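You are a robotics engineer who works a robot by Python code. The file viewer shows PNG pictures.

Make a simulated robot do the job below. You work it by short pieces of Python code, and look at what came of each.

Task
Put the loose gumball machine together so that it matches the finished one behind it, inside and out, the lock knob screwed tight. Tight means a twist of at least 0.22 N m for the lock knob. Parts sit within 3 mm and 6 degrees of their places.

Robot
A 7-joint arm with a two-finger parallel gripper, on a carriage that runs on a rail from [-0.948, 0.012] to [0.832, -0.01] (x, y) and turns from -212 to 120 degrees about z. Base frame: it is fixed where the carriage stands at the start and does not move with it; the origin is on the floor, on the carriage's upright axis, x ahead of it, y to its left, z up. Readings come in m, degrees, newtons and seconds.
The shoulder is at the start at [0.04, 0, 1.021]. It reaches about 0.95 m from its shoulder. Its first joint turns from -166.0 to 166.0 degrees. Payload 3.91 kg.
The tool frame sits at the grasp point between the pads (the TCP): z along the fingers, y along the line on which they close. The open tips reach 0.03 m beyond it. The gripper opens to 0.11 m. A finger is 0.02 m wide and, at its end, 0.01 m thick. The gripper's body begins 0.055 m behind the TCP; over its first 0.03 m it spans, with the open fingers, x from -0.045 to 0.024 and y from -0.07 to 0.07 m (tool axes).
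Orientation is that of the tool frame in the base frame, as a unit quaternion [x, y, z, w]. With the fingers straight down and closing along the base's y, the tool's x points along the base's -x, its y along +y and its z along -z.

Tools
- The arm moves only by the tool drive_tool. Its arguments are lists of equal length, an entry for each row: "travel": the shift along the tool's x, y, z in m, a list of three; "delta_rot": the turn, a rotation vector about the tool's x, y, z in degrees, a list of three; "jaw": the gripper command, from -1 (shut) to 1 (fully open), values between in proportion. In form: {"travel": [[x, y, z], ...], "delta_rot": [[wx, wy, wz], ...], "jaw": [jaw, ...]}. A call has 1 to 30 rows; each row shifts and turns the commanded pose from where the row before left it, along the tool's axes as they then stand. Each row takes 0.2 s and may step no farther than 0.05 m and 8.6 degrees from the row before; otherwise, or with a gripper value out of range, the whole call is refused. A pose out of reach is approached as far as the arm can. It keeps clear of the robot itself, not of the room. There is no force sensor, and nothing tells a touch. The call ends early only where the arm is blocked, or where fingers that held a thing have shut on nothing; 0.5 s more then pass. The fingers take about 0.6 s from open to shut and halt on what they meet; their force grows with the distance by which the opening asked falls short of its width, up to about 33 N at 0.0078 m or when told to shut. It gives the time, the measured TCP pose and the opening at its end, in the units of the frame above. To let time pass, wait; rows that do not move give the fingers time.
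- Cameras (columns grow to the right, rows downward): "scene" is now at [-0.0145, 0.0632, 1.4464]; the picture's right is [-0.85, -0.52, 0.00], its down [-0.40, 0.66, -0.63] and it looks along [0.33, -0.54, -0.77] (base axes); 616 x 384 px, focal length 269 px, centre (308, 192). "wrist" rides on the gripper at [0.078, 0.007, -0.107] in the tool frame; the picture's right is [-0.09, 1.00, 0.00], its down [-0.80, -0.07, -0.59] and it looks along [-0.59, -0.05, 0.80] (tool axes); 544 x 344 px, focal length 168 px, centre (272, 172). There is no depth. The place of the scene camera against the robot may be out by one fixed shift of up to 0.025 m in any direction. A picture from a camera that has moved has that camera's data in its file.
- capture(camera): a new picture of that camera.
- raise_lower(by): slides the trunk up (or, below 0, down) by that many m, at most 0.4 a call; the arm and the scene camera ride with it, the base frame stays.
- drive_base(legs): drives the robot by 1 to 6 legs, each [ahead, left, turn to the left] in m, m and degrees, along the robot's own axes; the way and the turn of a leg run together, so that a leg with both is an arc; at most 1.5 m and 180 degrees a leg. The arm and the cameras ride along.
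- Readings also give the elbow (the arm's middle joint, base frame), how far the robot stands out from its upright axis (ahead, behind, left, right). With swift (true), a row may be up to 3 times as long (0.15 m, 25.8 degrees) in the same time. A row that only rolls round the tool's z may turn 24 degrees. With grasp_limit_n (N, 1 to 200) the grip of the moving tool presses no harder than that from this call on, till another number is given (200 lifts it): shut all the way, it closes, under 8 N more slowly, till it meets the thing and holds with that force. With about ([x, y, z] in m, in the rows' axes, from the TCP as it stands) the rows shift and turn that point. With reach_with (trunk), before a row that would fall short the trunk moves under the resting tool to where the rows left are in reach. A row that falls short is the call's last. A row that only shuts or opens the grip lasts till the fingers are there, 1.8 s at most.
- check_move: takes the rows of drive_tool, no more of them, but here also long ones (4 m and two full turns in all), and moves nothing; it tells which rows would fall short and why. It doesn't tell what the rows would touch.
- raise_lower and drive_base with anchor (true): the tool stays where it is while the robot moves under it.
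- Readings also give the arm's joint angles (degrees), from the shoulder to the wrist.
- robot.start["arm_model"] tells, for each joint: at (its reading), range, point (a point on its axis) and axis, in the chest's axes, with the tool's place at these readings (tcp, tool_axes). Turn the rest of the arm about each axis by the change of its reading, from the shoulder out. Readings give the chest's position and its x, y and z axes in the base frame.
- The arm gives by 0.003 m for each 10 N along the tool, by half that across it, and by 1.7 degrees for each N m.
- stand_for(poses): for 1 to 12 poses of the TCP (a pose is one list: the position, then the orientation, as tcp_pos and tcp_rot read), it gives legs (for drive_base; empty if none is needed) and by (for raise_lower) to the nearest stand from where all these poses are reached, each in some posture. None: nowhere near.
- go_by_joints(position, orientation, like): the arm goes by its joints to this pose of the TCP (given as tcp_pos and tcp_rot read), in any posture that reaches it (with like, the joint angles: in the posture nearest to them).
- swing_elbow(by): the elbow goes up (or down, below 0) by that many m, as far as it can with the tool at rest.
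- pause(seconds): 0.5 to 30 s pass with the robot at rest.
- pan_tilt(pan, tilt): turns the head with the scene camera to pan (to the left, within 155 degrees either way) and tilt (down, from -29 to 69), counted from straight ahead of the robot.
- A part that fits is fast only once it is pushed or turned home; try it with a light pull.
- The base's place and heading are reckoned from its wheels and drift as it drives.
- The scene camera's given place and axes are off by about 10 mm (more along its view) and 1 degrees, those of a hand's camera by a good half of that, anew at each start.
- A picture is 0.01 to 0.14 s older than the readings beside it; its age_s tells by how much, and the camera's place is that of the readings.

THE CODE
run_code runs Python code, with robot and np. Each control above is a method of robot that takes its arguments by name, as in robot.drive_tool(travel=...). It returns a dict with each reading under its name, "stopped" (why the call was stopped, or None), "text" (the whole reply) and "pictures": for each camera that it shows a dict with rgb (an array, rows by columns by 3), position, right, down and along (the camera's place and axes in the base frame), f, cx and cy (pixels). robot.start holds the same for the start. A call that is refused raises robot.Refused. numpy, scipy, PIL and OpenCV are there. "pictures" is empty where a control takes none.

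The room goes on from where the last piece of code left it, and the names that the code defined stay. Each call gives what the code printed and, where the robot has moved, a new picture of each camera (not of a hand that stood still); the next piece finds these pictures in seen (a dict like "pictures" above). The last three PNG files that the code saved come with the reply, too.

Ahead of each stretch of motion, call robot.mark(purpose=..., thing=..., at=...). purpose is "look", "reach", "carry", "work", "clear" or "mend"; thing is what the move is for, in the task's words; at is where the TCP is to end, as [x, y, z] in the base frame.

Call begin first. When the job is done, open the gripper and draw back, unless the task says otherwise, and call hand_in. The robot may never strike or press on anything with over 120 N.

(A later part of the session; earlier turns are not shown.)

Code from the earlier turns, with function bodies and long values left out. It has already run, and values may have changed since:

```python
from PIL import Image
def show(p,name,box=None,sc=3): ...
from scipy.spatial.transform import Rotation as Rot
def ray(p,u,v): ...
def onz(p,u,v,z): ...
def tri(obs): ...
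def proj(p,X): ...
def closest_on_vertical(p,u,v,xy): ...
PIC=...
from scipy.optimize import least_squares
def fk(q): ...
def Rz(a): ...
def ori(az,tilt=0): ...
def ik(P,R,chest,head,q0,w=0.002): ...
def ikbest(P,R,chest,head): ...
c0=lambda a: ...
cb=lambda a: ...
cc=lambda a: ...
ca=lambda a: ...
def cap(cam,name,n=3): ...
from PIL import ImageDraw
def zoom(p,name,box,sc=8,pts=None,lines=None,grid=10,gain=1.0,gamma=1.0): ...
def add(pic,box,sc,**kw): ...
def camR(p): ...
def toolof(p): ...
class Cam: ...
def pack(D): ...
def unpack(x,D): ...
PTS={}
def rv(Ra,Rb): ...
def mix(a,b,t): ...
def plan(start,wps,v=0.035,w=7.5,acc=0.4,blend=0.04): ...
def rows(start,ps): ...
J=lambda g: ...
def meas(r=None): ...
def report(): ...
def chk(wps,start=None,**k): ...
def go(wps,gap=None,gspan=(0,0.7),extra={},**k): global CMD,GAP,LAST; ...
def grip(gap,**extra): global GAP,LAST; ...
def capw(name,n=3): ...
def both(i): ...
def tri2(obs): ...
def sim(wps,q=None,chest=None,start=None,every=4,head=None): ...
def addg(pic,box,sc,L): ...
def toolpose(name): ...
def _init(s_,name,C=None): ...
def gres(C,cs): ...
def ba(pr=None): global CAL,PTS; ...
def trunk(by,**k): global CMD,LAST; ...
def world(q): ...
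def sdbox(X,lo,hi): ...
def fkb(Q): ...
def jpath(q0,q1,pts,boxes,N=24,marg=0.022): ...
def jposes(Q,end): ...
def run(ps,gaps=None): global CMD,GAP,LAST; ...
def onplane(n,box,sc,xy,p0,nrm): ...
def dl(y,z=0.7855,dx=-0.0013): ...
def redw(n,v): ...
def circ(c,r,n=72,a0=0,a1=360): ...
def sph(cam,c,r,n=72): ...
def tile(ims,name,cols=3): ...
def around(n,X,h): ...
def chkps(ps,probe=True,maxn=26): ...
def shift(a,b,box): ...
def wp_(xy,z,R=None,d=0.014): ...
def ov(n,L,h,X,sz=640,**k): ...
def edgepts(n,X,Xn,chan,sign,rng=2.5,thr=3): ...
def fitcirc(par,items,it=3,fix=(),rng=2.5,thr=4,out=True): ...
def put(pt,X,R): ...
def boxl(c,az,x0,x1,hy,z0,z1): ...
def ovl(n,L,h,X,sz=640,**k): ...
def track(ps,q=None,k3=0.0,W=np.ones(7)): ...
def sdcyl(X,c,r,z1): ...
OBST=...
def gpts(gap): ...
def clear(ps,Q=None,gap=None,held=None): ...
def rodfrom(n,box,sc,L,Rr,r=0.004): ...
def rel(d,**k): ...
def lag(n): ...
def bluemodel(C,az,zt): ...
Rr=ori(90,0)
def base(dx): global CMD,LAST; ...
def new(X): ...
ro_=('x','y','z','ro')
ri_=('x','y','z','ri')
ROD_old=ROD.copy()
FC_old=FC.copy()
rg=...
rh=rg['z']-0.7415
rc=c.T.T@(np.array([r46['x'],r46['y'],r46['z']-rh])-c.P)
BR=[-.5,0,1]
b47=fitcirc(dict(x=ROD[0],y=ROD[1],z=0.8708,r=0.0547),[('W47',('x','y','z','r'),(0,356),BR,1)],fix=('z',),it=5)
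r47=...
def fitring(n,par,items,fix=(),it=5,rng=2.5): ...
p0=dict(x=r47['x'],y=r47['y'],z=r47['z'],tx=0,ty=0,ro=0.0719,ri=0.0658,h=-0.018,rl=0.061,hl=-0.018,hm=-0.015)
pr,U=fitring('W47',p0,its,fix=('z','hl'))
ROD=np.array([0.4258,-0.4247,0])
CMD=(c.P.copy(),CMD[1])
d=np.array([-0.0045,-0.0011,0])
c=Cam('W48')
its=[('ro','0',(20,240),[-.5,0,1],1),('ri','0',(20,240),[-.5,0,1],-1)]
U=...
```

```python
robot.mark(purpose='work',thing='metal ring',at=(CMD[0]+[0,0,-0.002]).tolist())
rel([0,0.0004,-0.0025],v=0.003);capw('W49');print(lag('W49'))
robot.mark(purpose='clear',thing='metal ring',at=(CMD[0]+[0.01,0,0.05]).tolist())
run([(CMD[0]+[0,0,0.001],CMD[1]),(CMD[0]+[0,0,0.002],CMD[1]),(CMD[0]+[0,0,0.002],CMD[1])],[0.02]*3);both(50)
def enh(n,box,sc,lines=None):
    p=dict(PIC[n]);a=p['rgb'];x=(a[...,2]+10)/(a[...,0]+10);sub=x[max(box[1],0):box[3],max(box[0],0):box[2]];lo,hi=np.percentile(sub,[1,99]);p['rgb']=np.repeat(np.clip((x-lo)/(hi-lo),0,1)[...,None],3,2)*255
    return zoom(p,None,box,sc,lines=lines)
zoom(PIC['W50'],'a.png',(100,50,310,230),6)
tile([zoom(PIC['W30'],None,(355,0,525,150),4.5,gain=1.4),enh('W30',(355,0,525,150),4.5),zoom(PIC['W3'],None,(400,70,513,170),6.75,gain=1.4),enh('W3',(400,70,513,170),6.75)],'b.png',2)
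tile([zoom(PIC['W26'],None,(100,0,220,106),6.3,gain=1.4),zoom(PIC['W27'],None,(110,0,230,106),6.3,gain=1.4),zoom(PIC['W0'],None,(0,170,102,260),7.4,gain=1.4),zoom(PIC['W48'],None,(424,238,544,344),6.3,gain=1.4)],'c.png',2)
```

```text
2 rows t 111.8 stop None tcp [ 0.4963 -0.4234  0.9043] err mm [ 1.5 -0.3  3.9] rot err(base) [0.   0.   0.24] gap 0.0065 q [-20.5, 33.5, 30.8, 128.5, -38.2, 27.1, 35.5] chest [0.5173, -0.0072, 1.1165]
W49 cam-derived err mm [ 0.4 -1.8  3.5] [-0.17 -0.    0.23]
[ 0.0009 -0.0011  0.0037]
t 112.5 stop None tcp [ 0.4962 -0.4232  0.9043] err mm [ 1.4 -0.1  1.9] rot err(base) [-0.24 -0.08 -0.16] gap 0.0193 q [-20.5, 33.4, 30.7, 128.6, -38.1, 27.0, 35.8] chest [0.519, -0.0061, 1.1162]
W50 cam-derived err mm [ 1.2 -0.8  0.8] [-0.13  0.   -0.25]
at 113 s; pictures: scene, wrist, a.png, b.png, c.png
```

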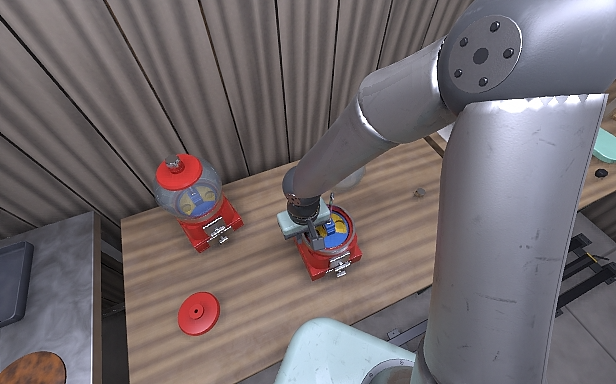

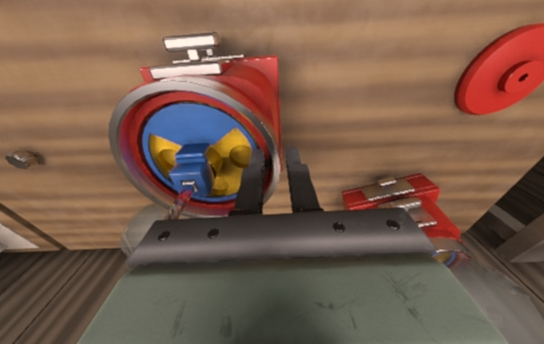

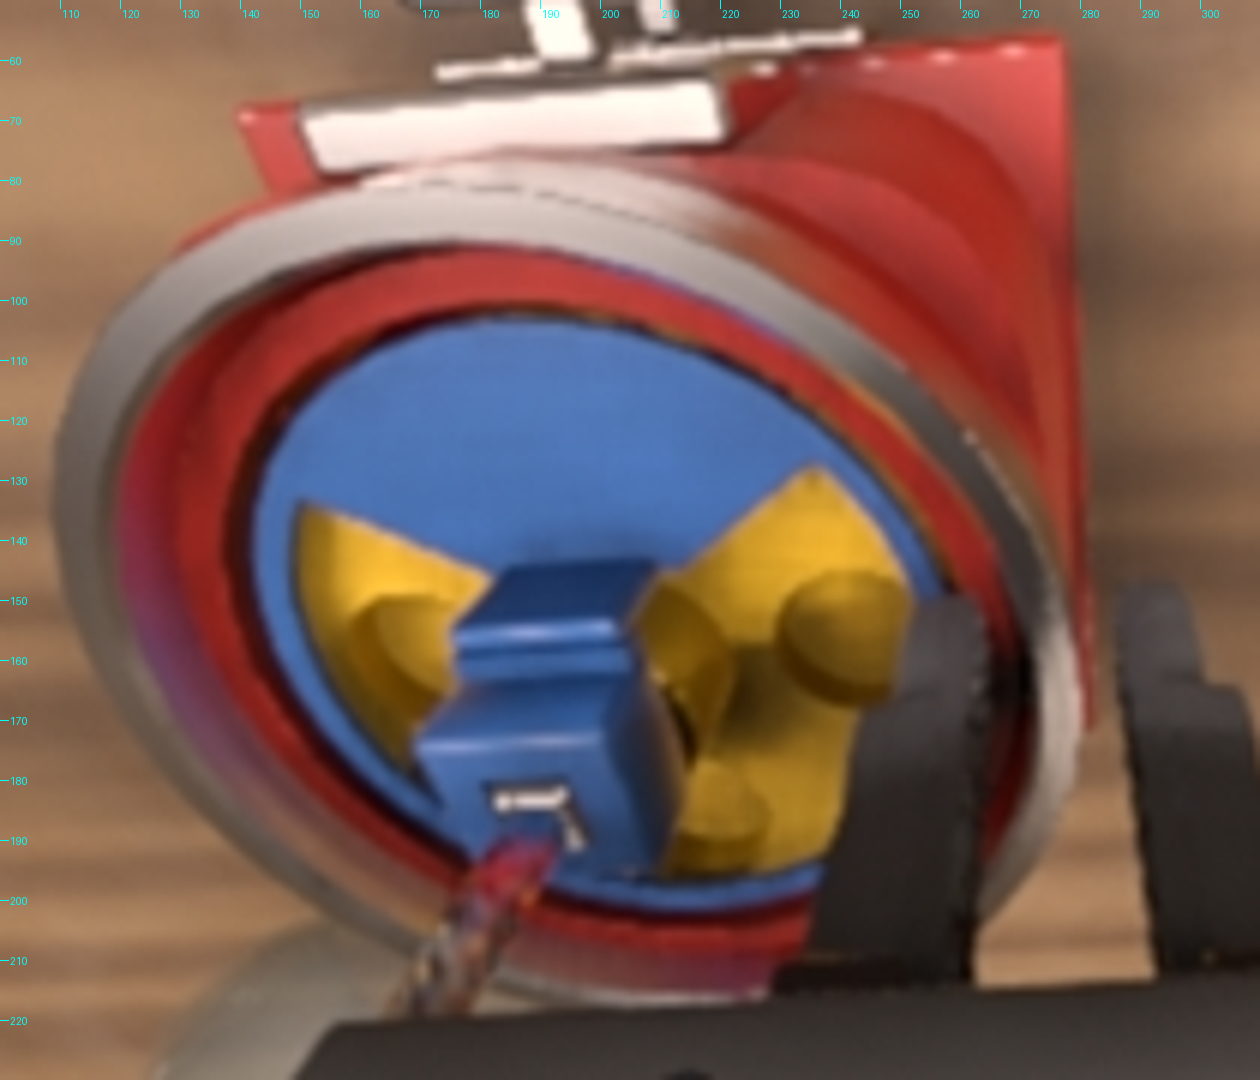

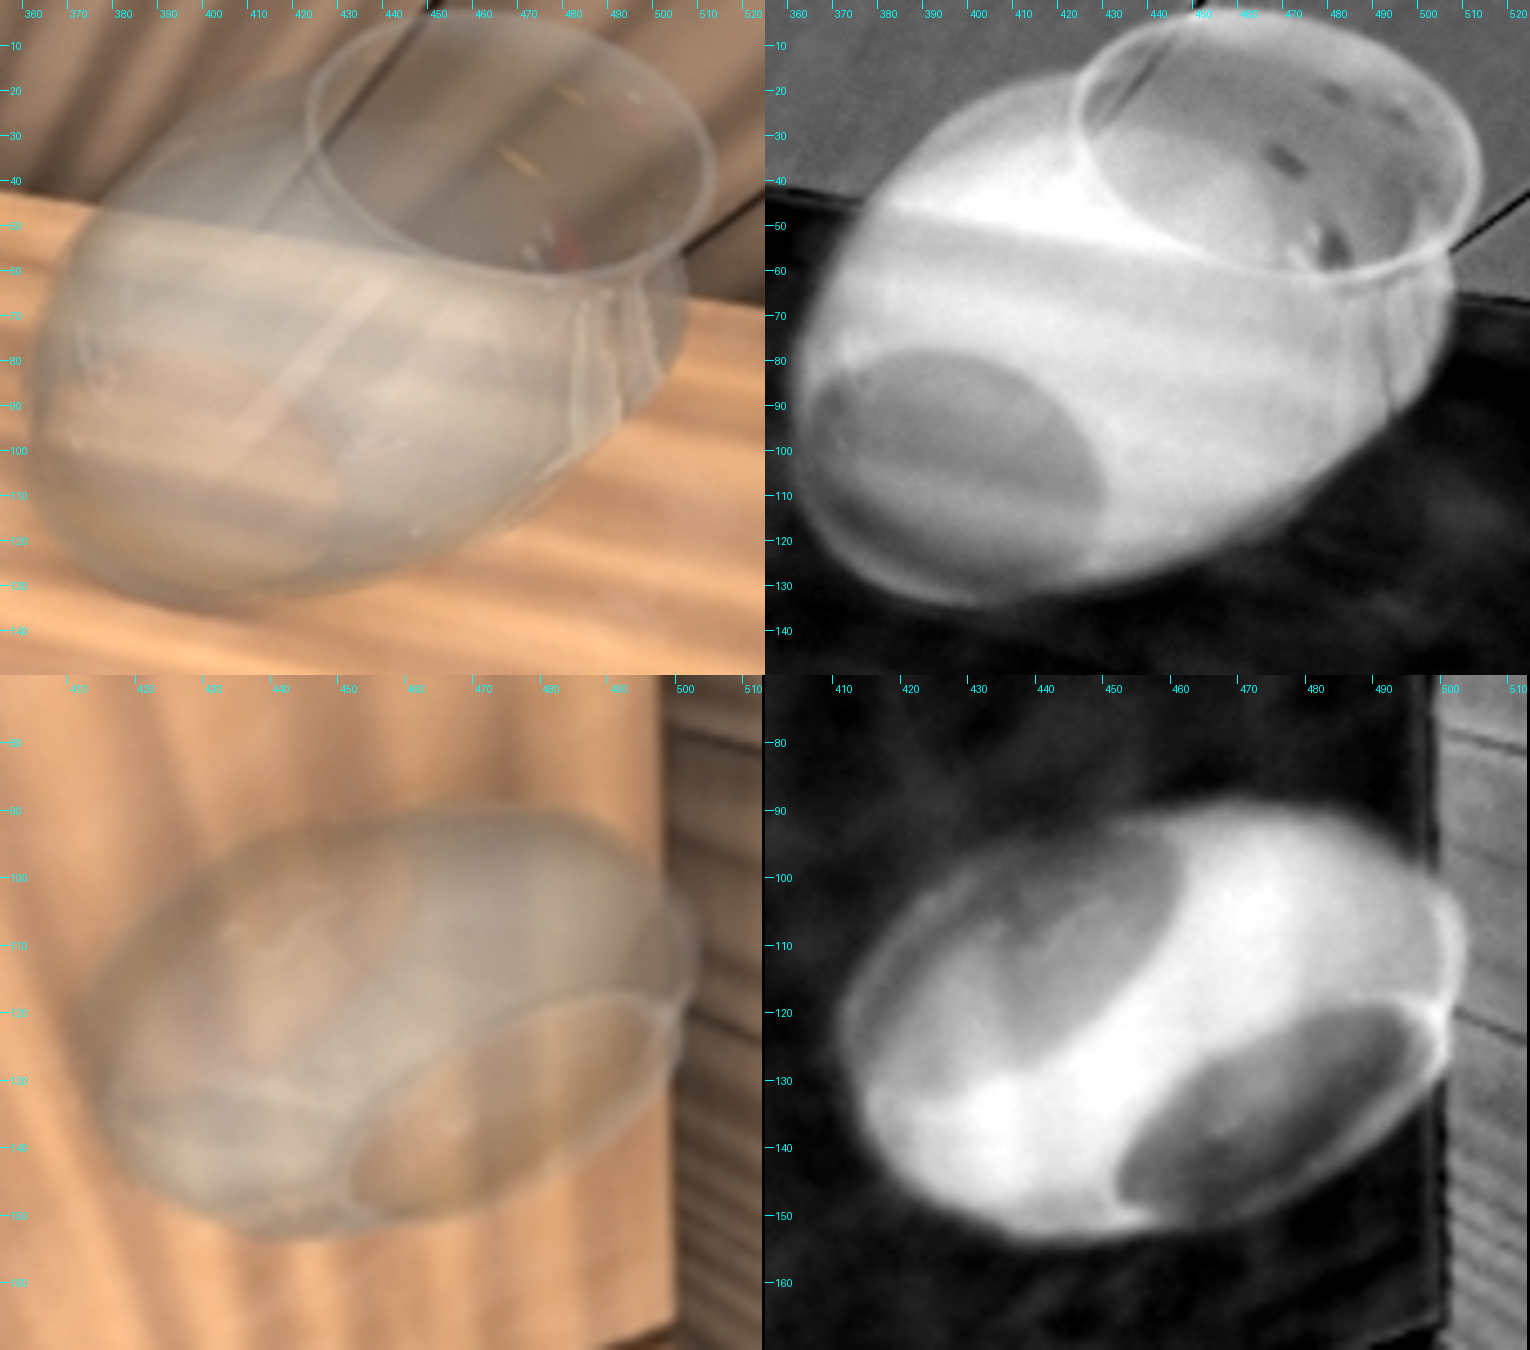

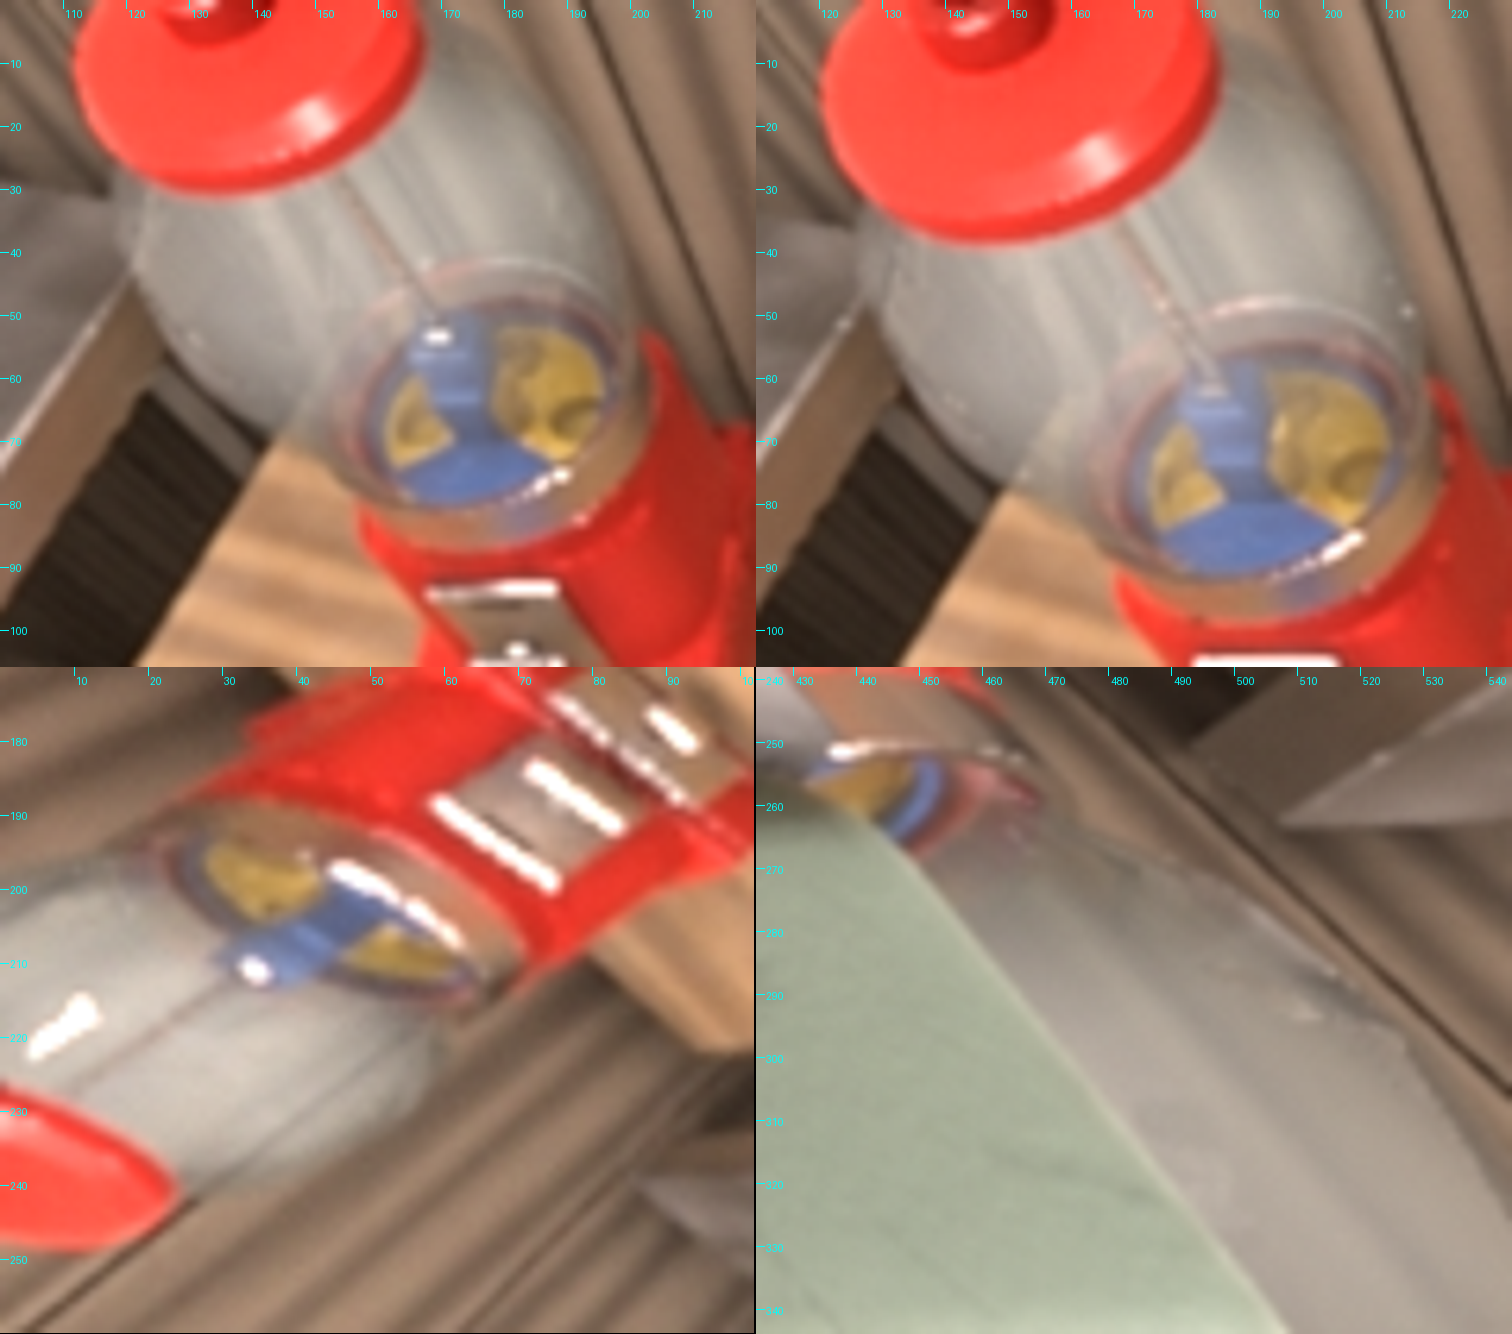

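```python
def circfit_pts(obs,x0):
    "obs: (pic,box,sc,[pts]) on one level circle; x0: x,y,z,r"
    Rr_=[Cam(n).ray(b[0]+x/sc,b[1]+y/sc) for n,b,sc,L in obs for x,y in L]
    def f(p): return [(np.linalg.norm((o+d*(p[2]-o[2])/d[2])[:2]-p[:2])-p[3])*abs(d[2])**.5 for o,d in Rr_]
    o=least_squares(f,x0,x_scale=1e-3);return o.x,np.abs(o.fun).max()
top=[('W30',(355,0),4.5,[(312,120),(330,55),(380,22),(480,10),(600,35),(690,105),(711,170),(695,235),(640,273),(560,280),(460,260),(360,200)]),
('W28',(335,35),5,[(285,165),(310,100),(425,65),(540,97),(600,150),(619,210),(600,275),(550,307),(480,316),(390,295),(320,245)]),
('W3',(400,70),6.75,[(350,515),(400,425),(500,352),(610,320),(673,360),(620,440),(500,520),(400,543)])]
gt,e=circfit_pts(top,[0.2625,-0.644,0.866,0.046]);print(gt,e)
gb_,e=circfit_pts([('W30',(355,0),4.5,[(45,430),(80,368),(160,348),(260,378),(325,440),(341,495),(325,555),(260,592),(170,590),(90,545)]),('W3',(400,70),6.75,[(410,165),(420,210),(370,305),(280,380),(180,422),(110,410),(88,345),(150,240)])],[0.2625,-0.644,0.7415,0.06]);print(gb_,e)
sil=[('W30',(355,0),4.5,[(315,72),(290,75),(250,86),(200,113),(150,163),(100,235),(55,325),(30,410),(28,470),(45,520),(90,570),(150,598),(220,606),(280,600),(330,592),(400,572),(470,542),(530,503),(590,455),(640,402),(672,360),(689,310),(688,275),(682,254)]),
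('W28',(335,35),5,[(310,90),(250,108),(200,138),(150,180),(100,240),(68,320),(66,400),(90,480),(140,535),(200,560),(270,564),(340,557),(400,537),(470,505),(520,462),(570,415),(608,365),(622,310),(619,260)]),
('W21',(0,0),2.5,[(828,10),(831,60),(838,105),(845,135),(875,163),(920,175),(960,166),(1010,146),(1060,115),(1110,73),(1145,35),(1165,5)])]
im=Image.new('RGB',(900,1200),'white');d=ImageDraw.Draw(im);T=lambda r,z:(r*8000+50,1150-(z-0.7415)*8000)
for r in np.arange(0,0.101,0.01): d.line([T(r,0.7415),T(r,0.88)],fill=(220,220,220));d.text(T(r,0.74),'%.2f'%r,fill='black')
for z in np.arange(0,0.141,0.01): d.line([T(0,0.7415+z),T(0.1,0.7415+z)],fill=(220,220,220));d.text((5,T(0,0.7415+z)[1]),'%.2f'%z,fill='black')
for (n,b,sc,L),col in zip(sil,['red','blue','green']):
    for x,y in L:
        o,dd=Cam(n).ray(b[0]+x/sc,b[1]+y/sc);d.line([T(np.linalg.norm((o+dd*(z-o[2])/dd[2])[:2]-gt[:2]),z) for z in np.linspace(0.735,0.88,100)],fill=col)
x,y=T(gt[3],gt[2]);d.ellipse([x-5,y-5,x+5,y+5],fill='black');im.save('a.png')
tile([enh('W5',(444,85,544,195),5),enh('W9',(464,95,544,205),5),enh('W6',(464,105,544,215),5),enh('W47',(110,185,180,262),7),enh('W48',(110,185,180,262),7),enh('S42',(360,310,435,384),6.6)],'b.png')
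```

```text
[ 0.2622 -0.6437  0.8682  0.0454] 0.004549683604444333
[ 0.2602 -0.6451  0.7411  0.06  ] 0.0028599639068377187
at 113 s; pictures: a.png, b.png
```

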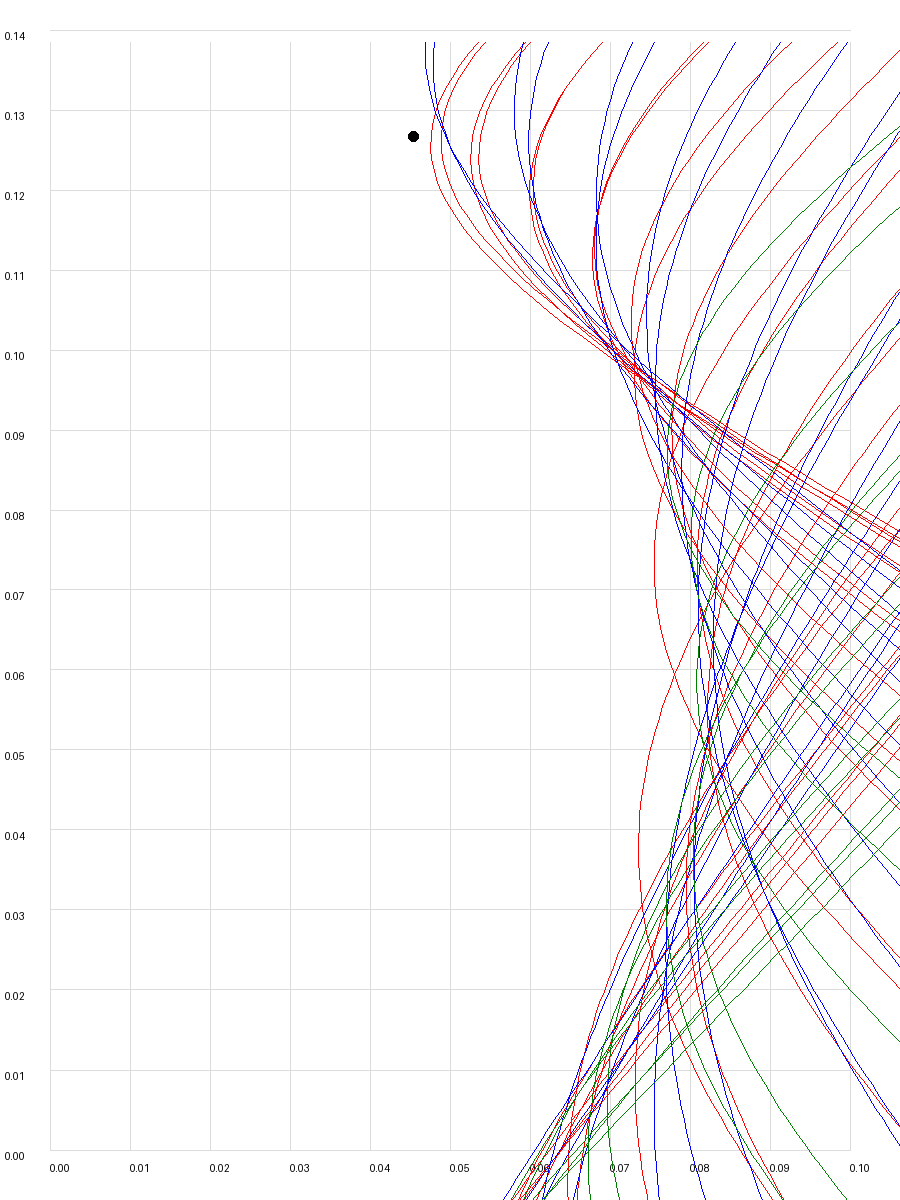

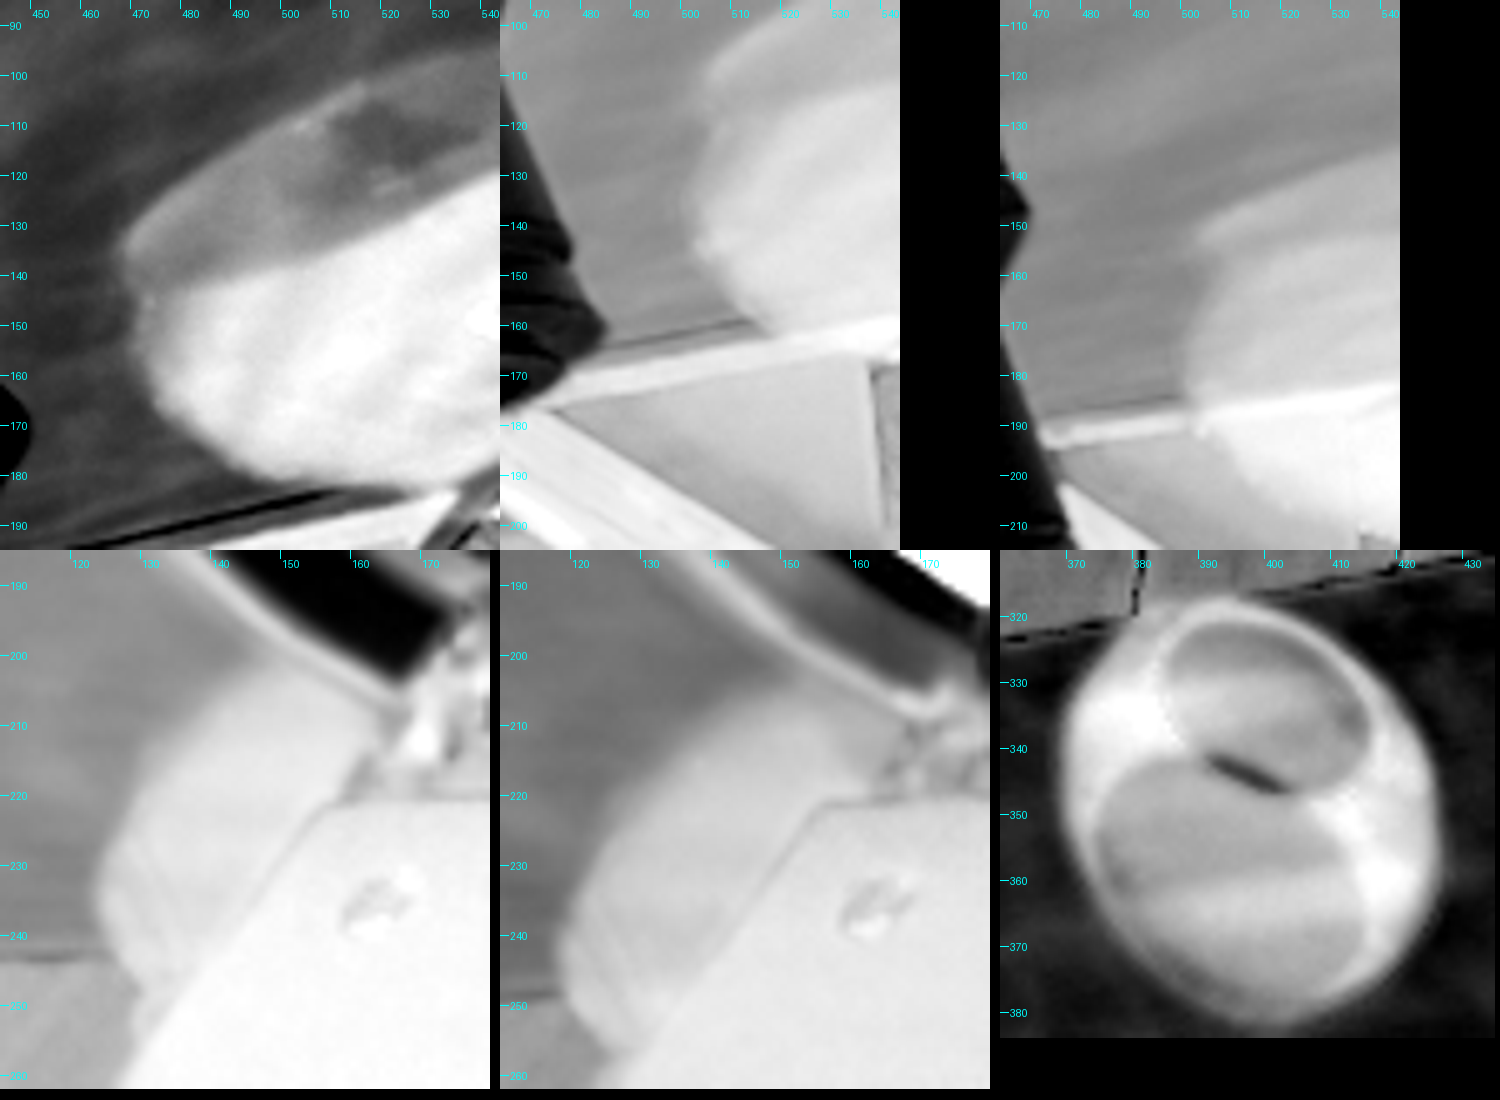

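```python
DL=ROD-ROD_old;GC=np.r_[gt[:2],0]+DL;FC=FC_old+DL;print(DL,GC)
CMD=(CMD[0]+[0.001,-0.0006,0.0005],CMD[1])
wps=[(CMD[0]+[0,0,0.025],Rr,0.01,0.008),([0.525,-0.46,0.975],Rr,0.025,0.04),([0.46,-0.555,0.985],Rr,None,0.06),(GC+[0,0,0.935],Rr)]
pp=plan(CMD,wps);Q=track(pp);print(len(pp),Q[-1].round());clear(pp[3:9],Q[3:9],0.02);clear(pp[8:],Q[8:],0.11)
if chkps(pp):
    robot.mark(purpose='reach',thing='globe',at=(GC+[0,0,0.888]).tolist())
    go(wps,gap=0.11,gspan=(0.5,0.9));both(51)
    show(PIC['W51'],'a.png',None,2.5);enh('W51',(150,50,400,225),5).save('b.png');zoom(PIC['S51'],'c.png',(140,130,400,290),5)
```

```text
[-0.0018  0.0002  0.    ] [ 0.2604 -0.6435  0.    ]
16 [ -8.  59.  34.  69. -33.  61.  -2.]
hand {'rod': (0.023, 0), 'body': (0.045, 0), 'foot': (0.09, 0), 'fin': (0.13, 3), 'finfoot': (0.188, 2), 'globe': (0.119, 5), 'table': (0.179, 0), 'wall': (0.183, 5)}
arm {'rod': (0.058, 0), 'body': (0.18, 0), 'foot': (0.225, 0), 'fin': (0.17, 2), 'finfoot': (0.291, 0), 'globe': (0.238, 5), 'table': (0.314, 0), 'wall': (0.191, 5)}
hand {'rod': (0.057, 0), 'body': (0.091, 0), 'foot': (0.115, 2), 'fin': (0.145, 0), 'finfoot': (0.175, 0), 'globe': (0.037, 7), 'table': (0.163, 7), 'wall': (0.101, 7)}
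arm {'rod': (0.118, 0), 'body': (0.212, 2), 'foot': (0.246, 3), 'fin': (0.194, 0), 'finfoot': (0.312, 0), 'globe': (0.172, 7), 'table': (0.299, 7), 'wall': (0.11, 7)}
16 every row is in reach
16 rows t 116.5 stop None tcp [ 0.2593 -0.6447  0.9338] err mm [-1.1 -1.2 -1.2] rot err(base) [ 0.08  0.08 -0.08] gap 0.1098 q [-7.1, 59.4, 34.9, 69.3, -34.1, 61.4, -1.6] chest [0.5184, -0.007, 1.1175]
W51 cam-derived err mm [-1.5 -0.6 -1. ] [-0.02 -0.03 -0.06]
at 117 s; pictures: scene, wrist, a.png, b.png, c.png
```

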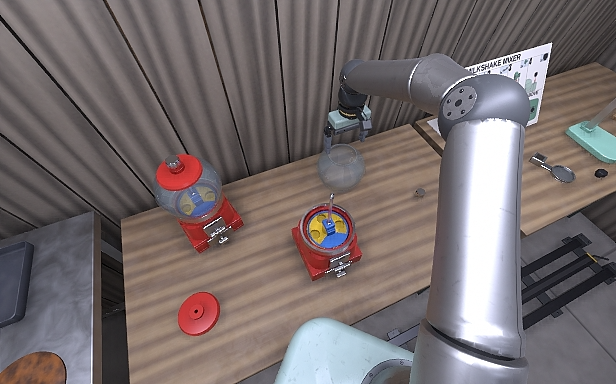

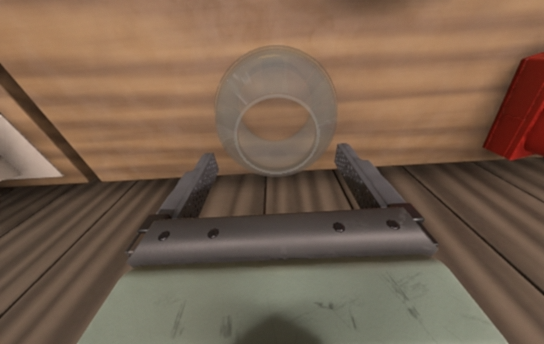

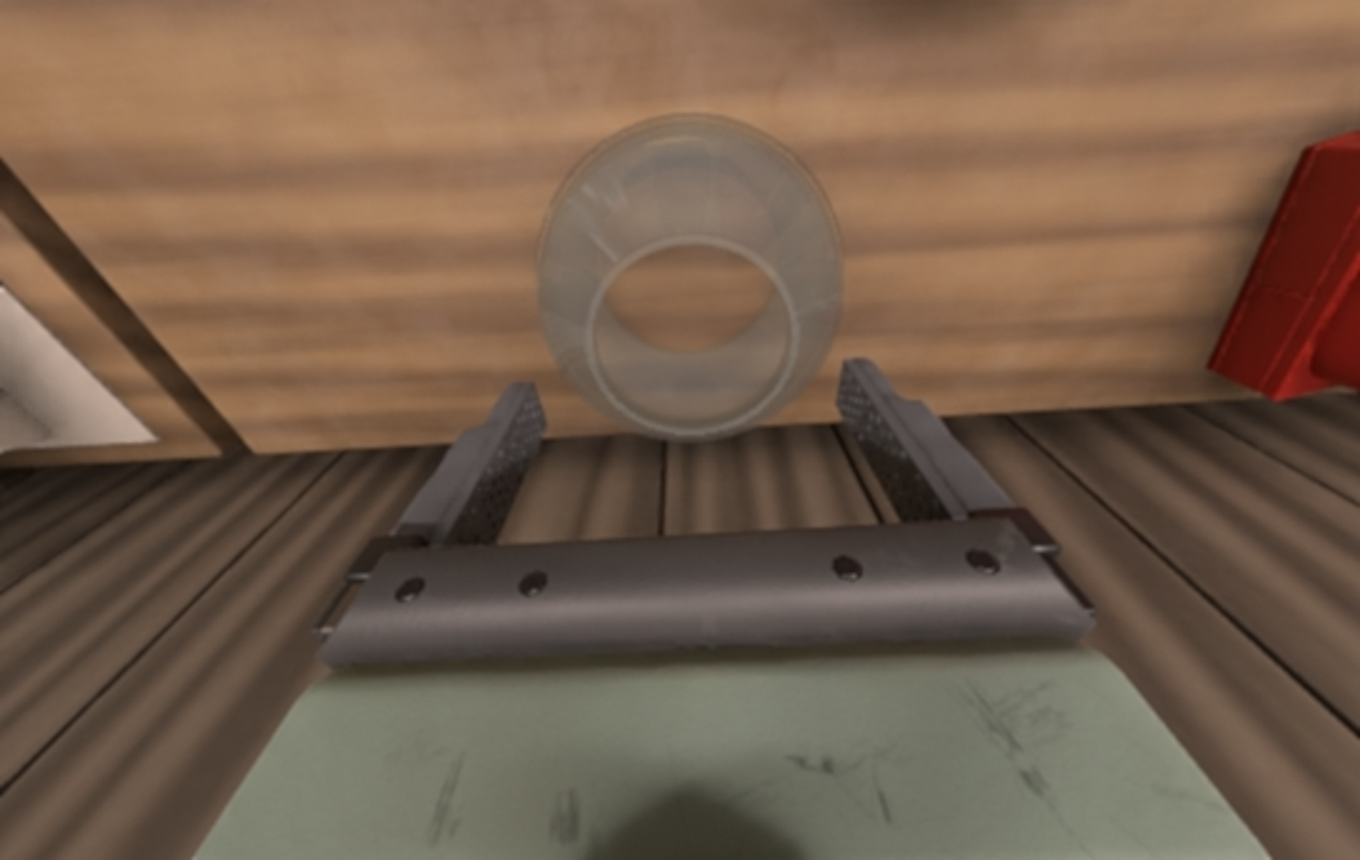

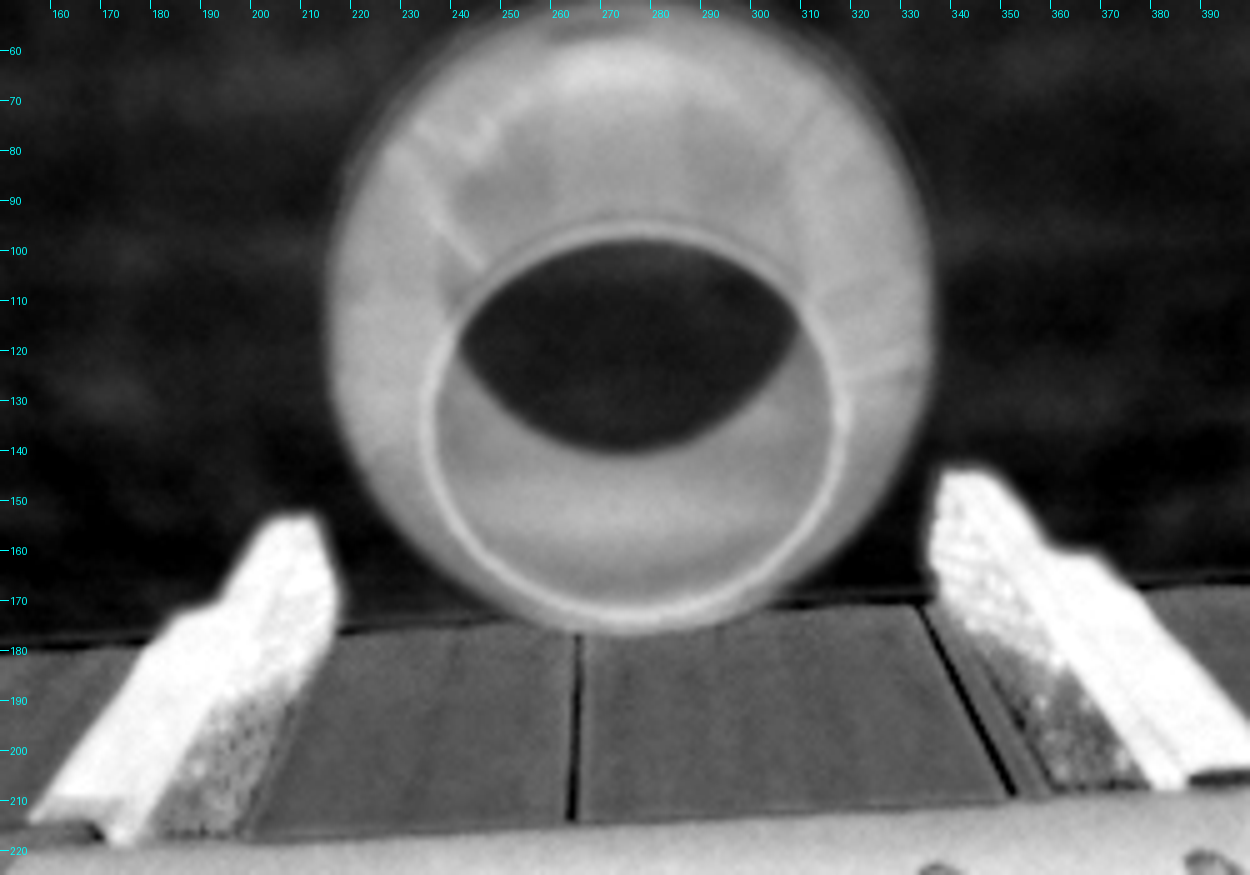

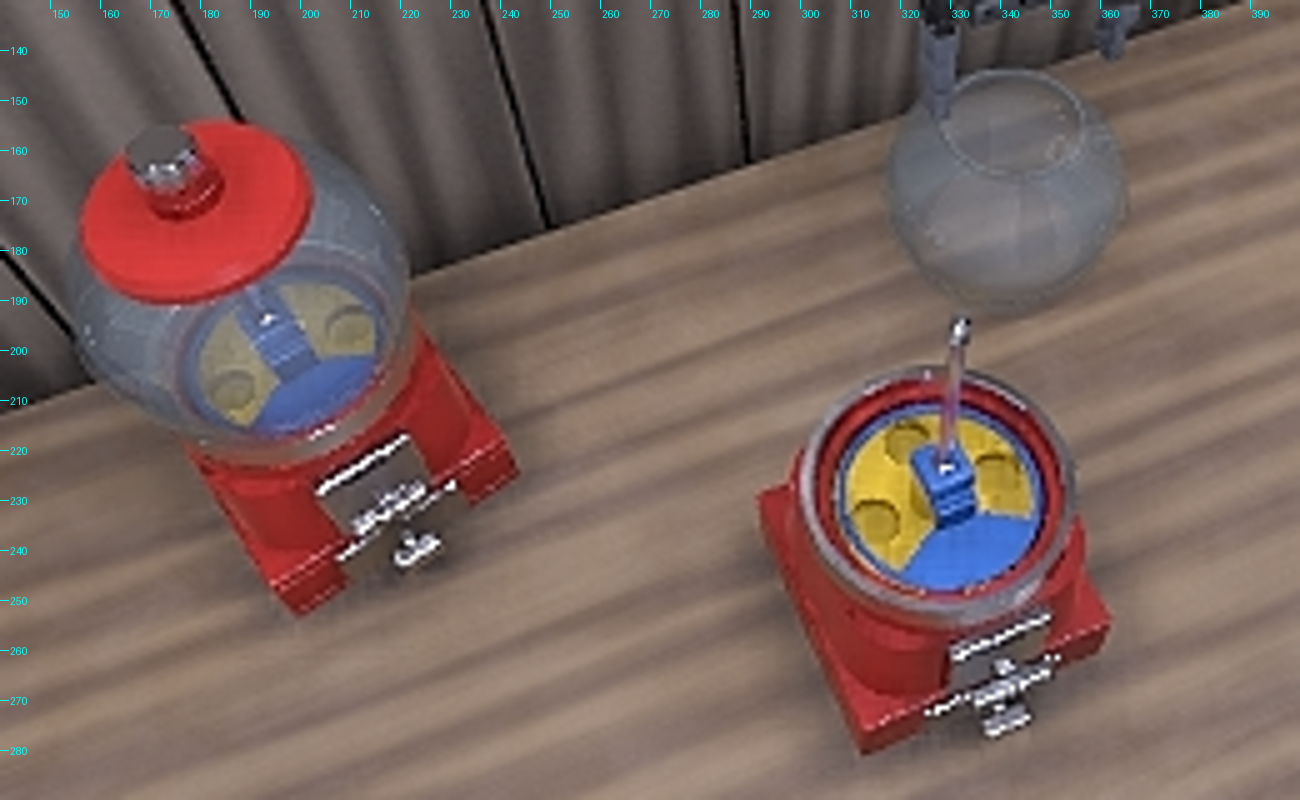

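```python
capw('W51',10);c=Cam('W51');BB=[-.6,0,1]
g51=fitcirc(dict(x=GC[0],y=GC[1],z=0.868,ro=0.0468,ri=0.044,zb=0.7415,rb=0.06),[('W51',ro_,(0,356),BB,1),('W51',ri_,(0,356),BB,-1),('W51',('x','y','zb','rb'),(125,235),BB,-1)],fix=('zb',),it=6)
g51b=fitcirc({**g51,'z':0.868},[('W51',ro_,(0,356),BB,1),('W51',ri_,(0,356),BB,-1),('W51',('x','y','zb','rb'),(125,235),BB,-1)],fix=('zb','z'),it=6)
# outline as a sphere
def fitsph(n,x0,a0=0,a1=360,chan=BB,fixz=False):
    c=Cam(n);x=np.array(x0,float)
    def P3(x,A):
        d=x[:3]-c.o;L=np.linalg.norm(d);d/=L;u=np.cross(d,[0,0,1.]);u/=np.linalg.norm(u);v=np.cross(d,u);r=x[3]
        return x[:3]-d*r*r/L+r*np.sqrt(1-(r/L)**2)*(np.outer(np.cos(A),u)+np.outer(np.sin(A),v))
    for it in range(5):
        A=np.radians(np.arange(a0,a1,3.));e,nr,ok=edgepts(n,P3(x,A),P3(x,A+.01),chan,0,3,3)
        x=least_squares(lambda p:np.r_[((c.proj(P3(p,A[ok]))-e[ok])*nr[ok]).sum(1),(p[2]-x0[2])*1e5],x,loss='cauchy',f_scale=.4,x_scale=1e-3).x
    return x
print(fitsph('W51',[GC[0],GC[1],0.799,0.081]),c.P)
p=dict(PIC['W51']);a=p['rgb'];p['rgb']=(a-a[60:170,230:320].mean((0,1)))*4+128;zoom(p,'a.png',(205,40,345,185),7,pts=np.vstack([c.proj(circ([g51['x'],g51['y'],g51['z']-0.012],g51['ri'],13,200,340))]))
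```

```text
W51 cam-derived err mm [-1.5 -0.6 -1. ] [-0.02 -0.03 -0.06]
{'x': 0.2619, 'y': -0.6428, 'z': 0.8695, 'ro': 0.0469, 'ri': 0.0435, 'zb': 0.7415, 'rb': 0.0631}
[('W51', 54, 0.1), ('W51', 89, 0.1), ('W51', 27, 0.11)]
{'x': 0.2618, 'y': -0.6435, 'z': 0.868, 'ro': 0.0474, 'ri': 0.0439, 'zb': 0.7415, 'rb': 0.0625}
[('W51', 54, 0.1), ('W51', 89, 0.1), ('W51', 27, 0.1)]
[ 0.2613 -0.6455  0.799   0.0826] [ 0.2595 -0.6441  0.9343]
at 117 s; pictures: a.png
```

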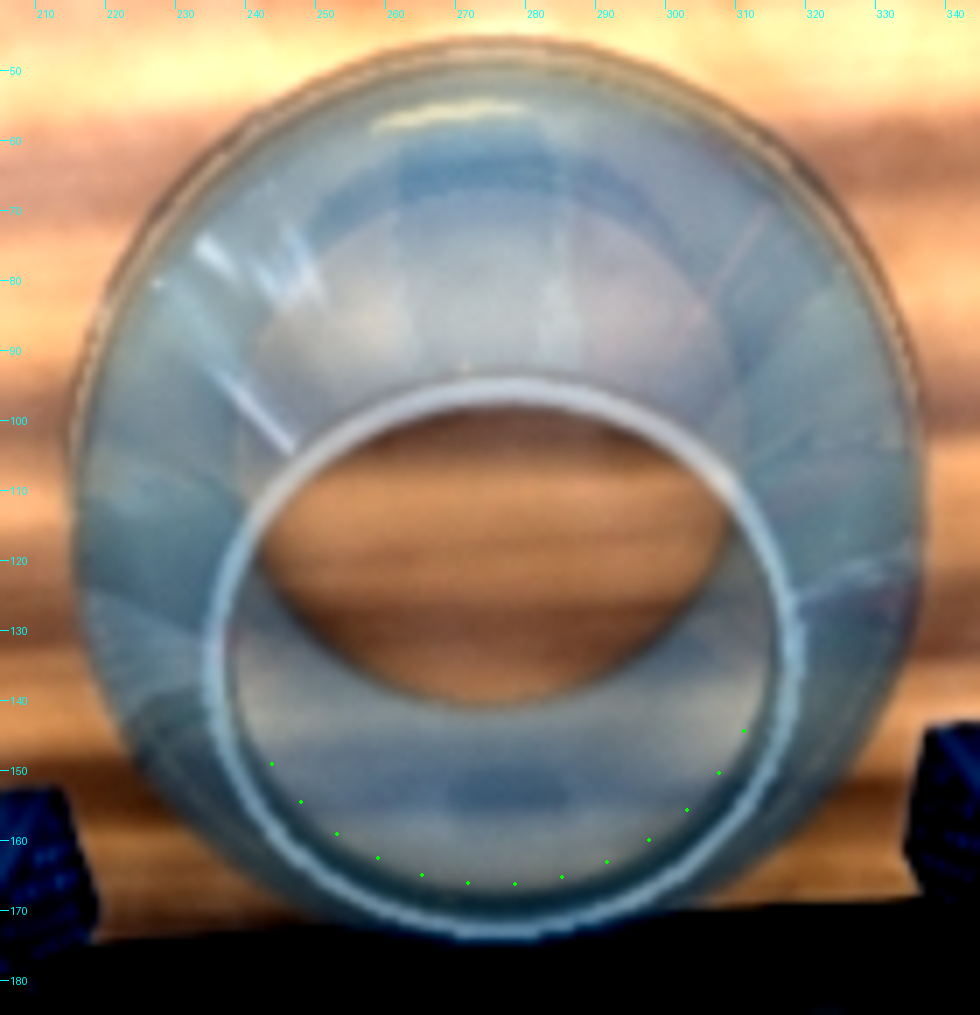

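```python
GC=np.array([0.2618,-0.6434,0]);CMD=(c.P+(c.P-CMD[0])*0.3,CMD[1])
robot.mark(purpose='reach',thing='globe',at=(GC+[0,0,0.891]).tolist())
go([(GC+[0,0,0.891],Rr)],v=0.012,acc=0.2);capw('W52');print(lag('W52'));grip(0);both(53);print(lag('W53'))
tile([zoom(PIC[n],None,(175,50,375,220),4,gain=1.3) for n in('W52','W53')],'a.png',2);zoom(PIC['S53'],'b.png',(300,110,390,200),10)
```

```text
6 rows t 118.0 stop None tcp [ 0.2633 -0.6427  0.8908] err mm [ 1.5  0.7 -0.2] rot err(base) [ 0.08 -0.08 -0.08] gap 0.1098 q [-8.1, 62.5, 33.1, 69.9, -35.1, 57.4, -0.6] chest [0.5184, -0.0069, 1.1176]
W52 cam-derived err mm [ 0.3  0.3 -0.9] [-0.05 -0.09  0.01]
[ 0.0009  0.0005 -0.0006]
t 119.0 stop None tcp [ 0.2633 -0.6428  0.8908] err mm [ 1.5  0.6 -0.2] rot err(base) [-0.08 -0.24  0.  ] gap 0.0911 q [-8.0, 62.6, 33.2, 69.9, -35.0, 57.4, -0.7] chest [0.5184, -0.007, 1.1175]
W53 cam-derived err mm [ 0.3  0.3 -0.8] [-0.06 -0.19  0.  ]
[ 0.0009  0.0004 -0.0005]
at 119 s; pictures: scene, wrist, a.png, b.png
```

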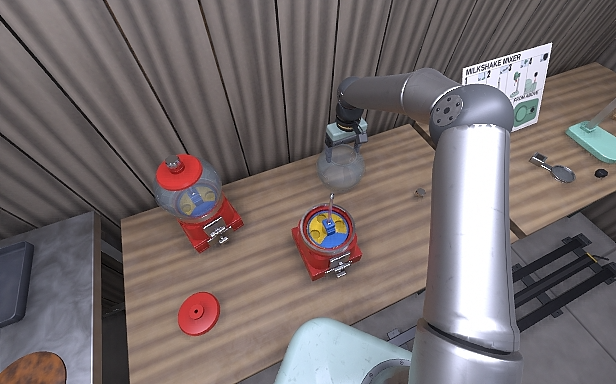

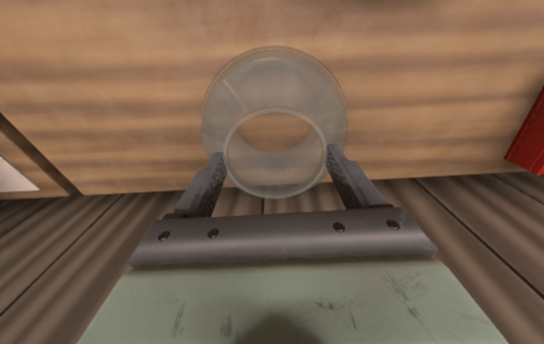

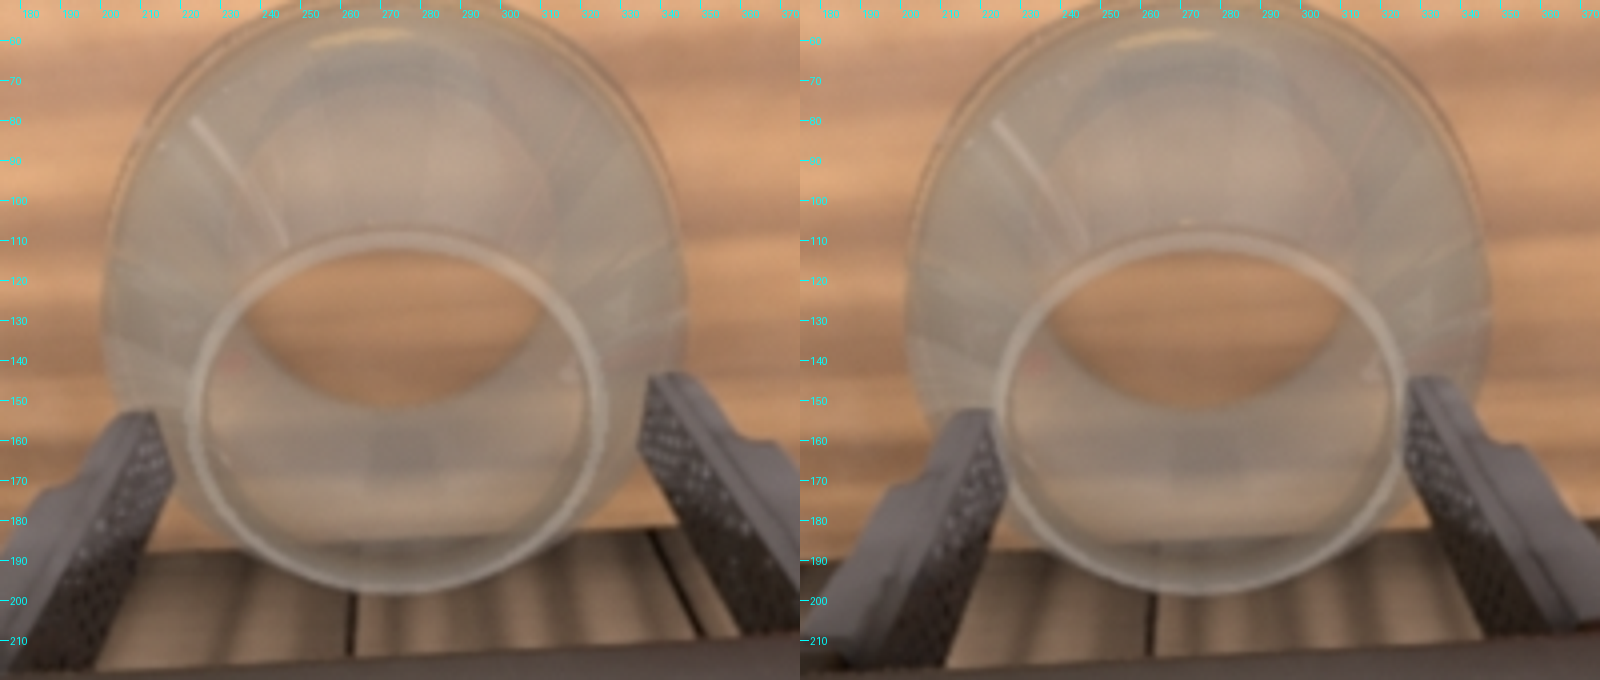

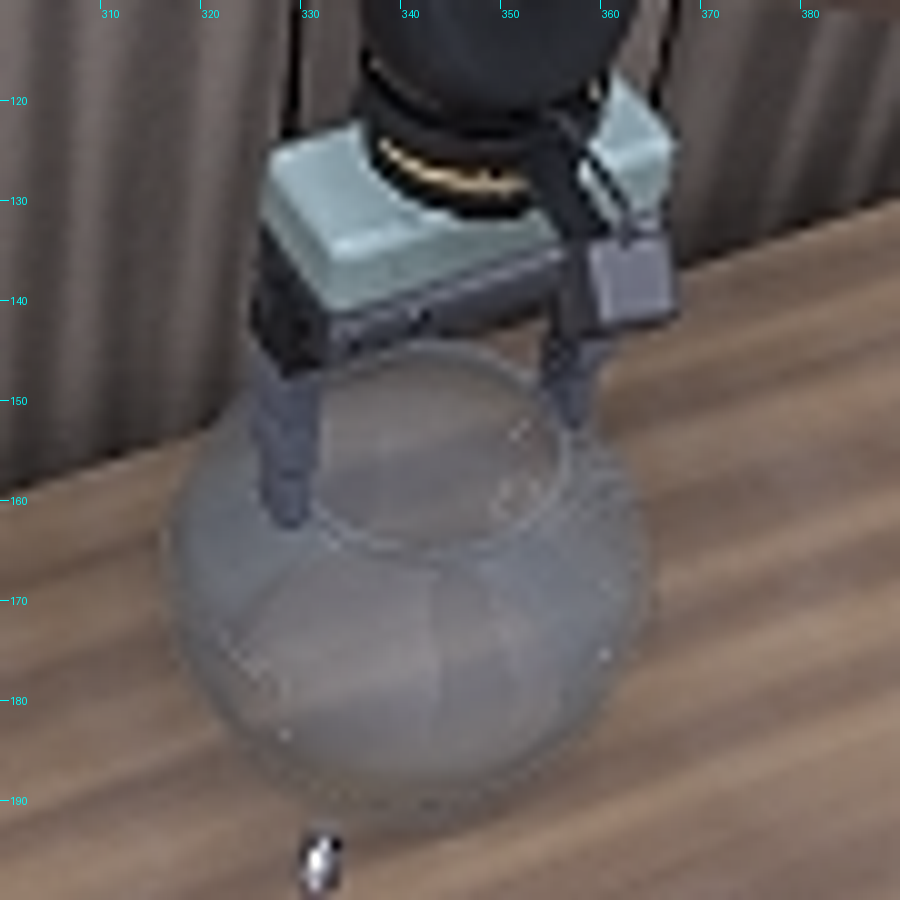

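```python
show(PIC['W53'],'a.png',None,2) if False else None
Image.fromarray(PIC['W53']['rgb'].astype(np.uint8)).resize((1088,688),Image.BICUBIC).save('a.png')
Image.fromarray(PIC['S53']['rgb'].astype(np.uint8)).resize((1232,768),Image.BICUBIC).save('b.png')
print(OBST.keys())
```

```text
dict_keys(['rod', 'body', 'foot', 'fin', 'finfoot', 'globe', 'table', 'wall'])
at 119 s; pictures: a.png, b.png
```

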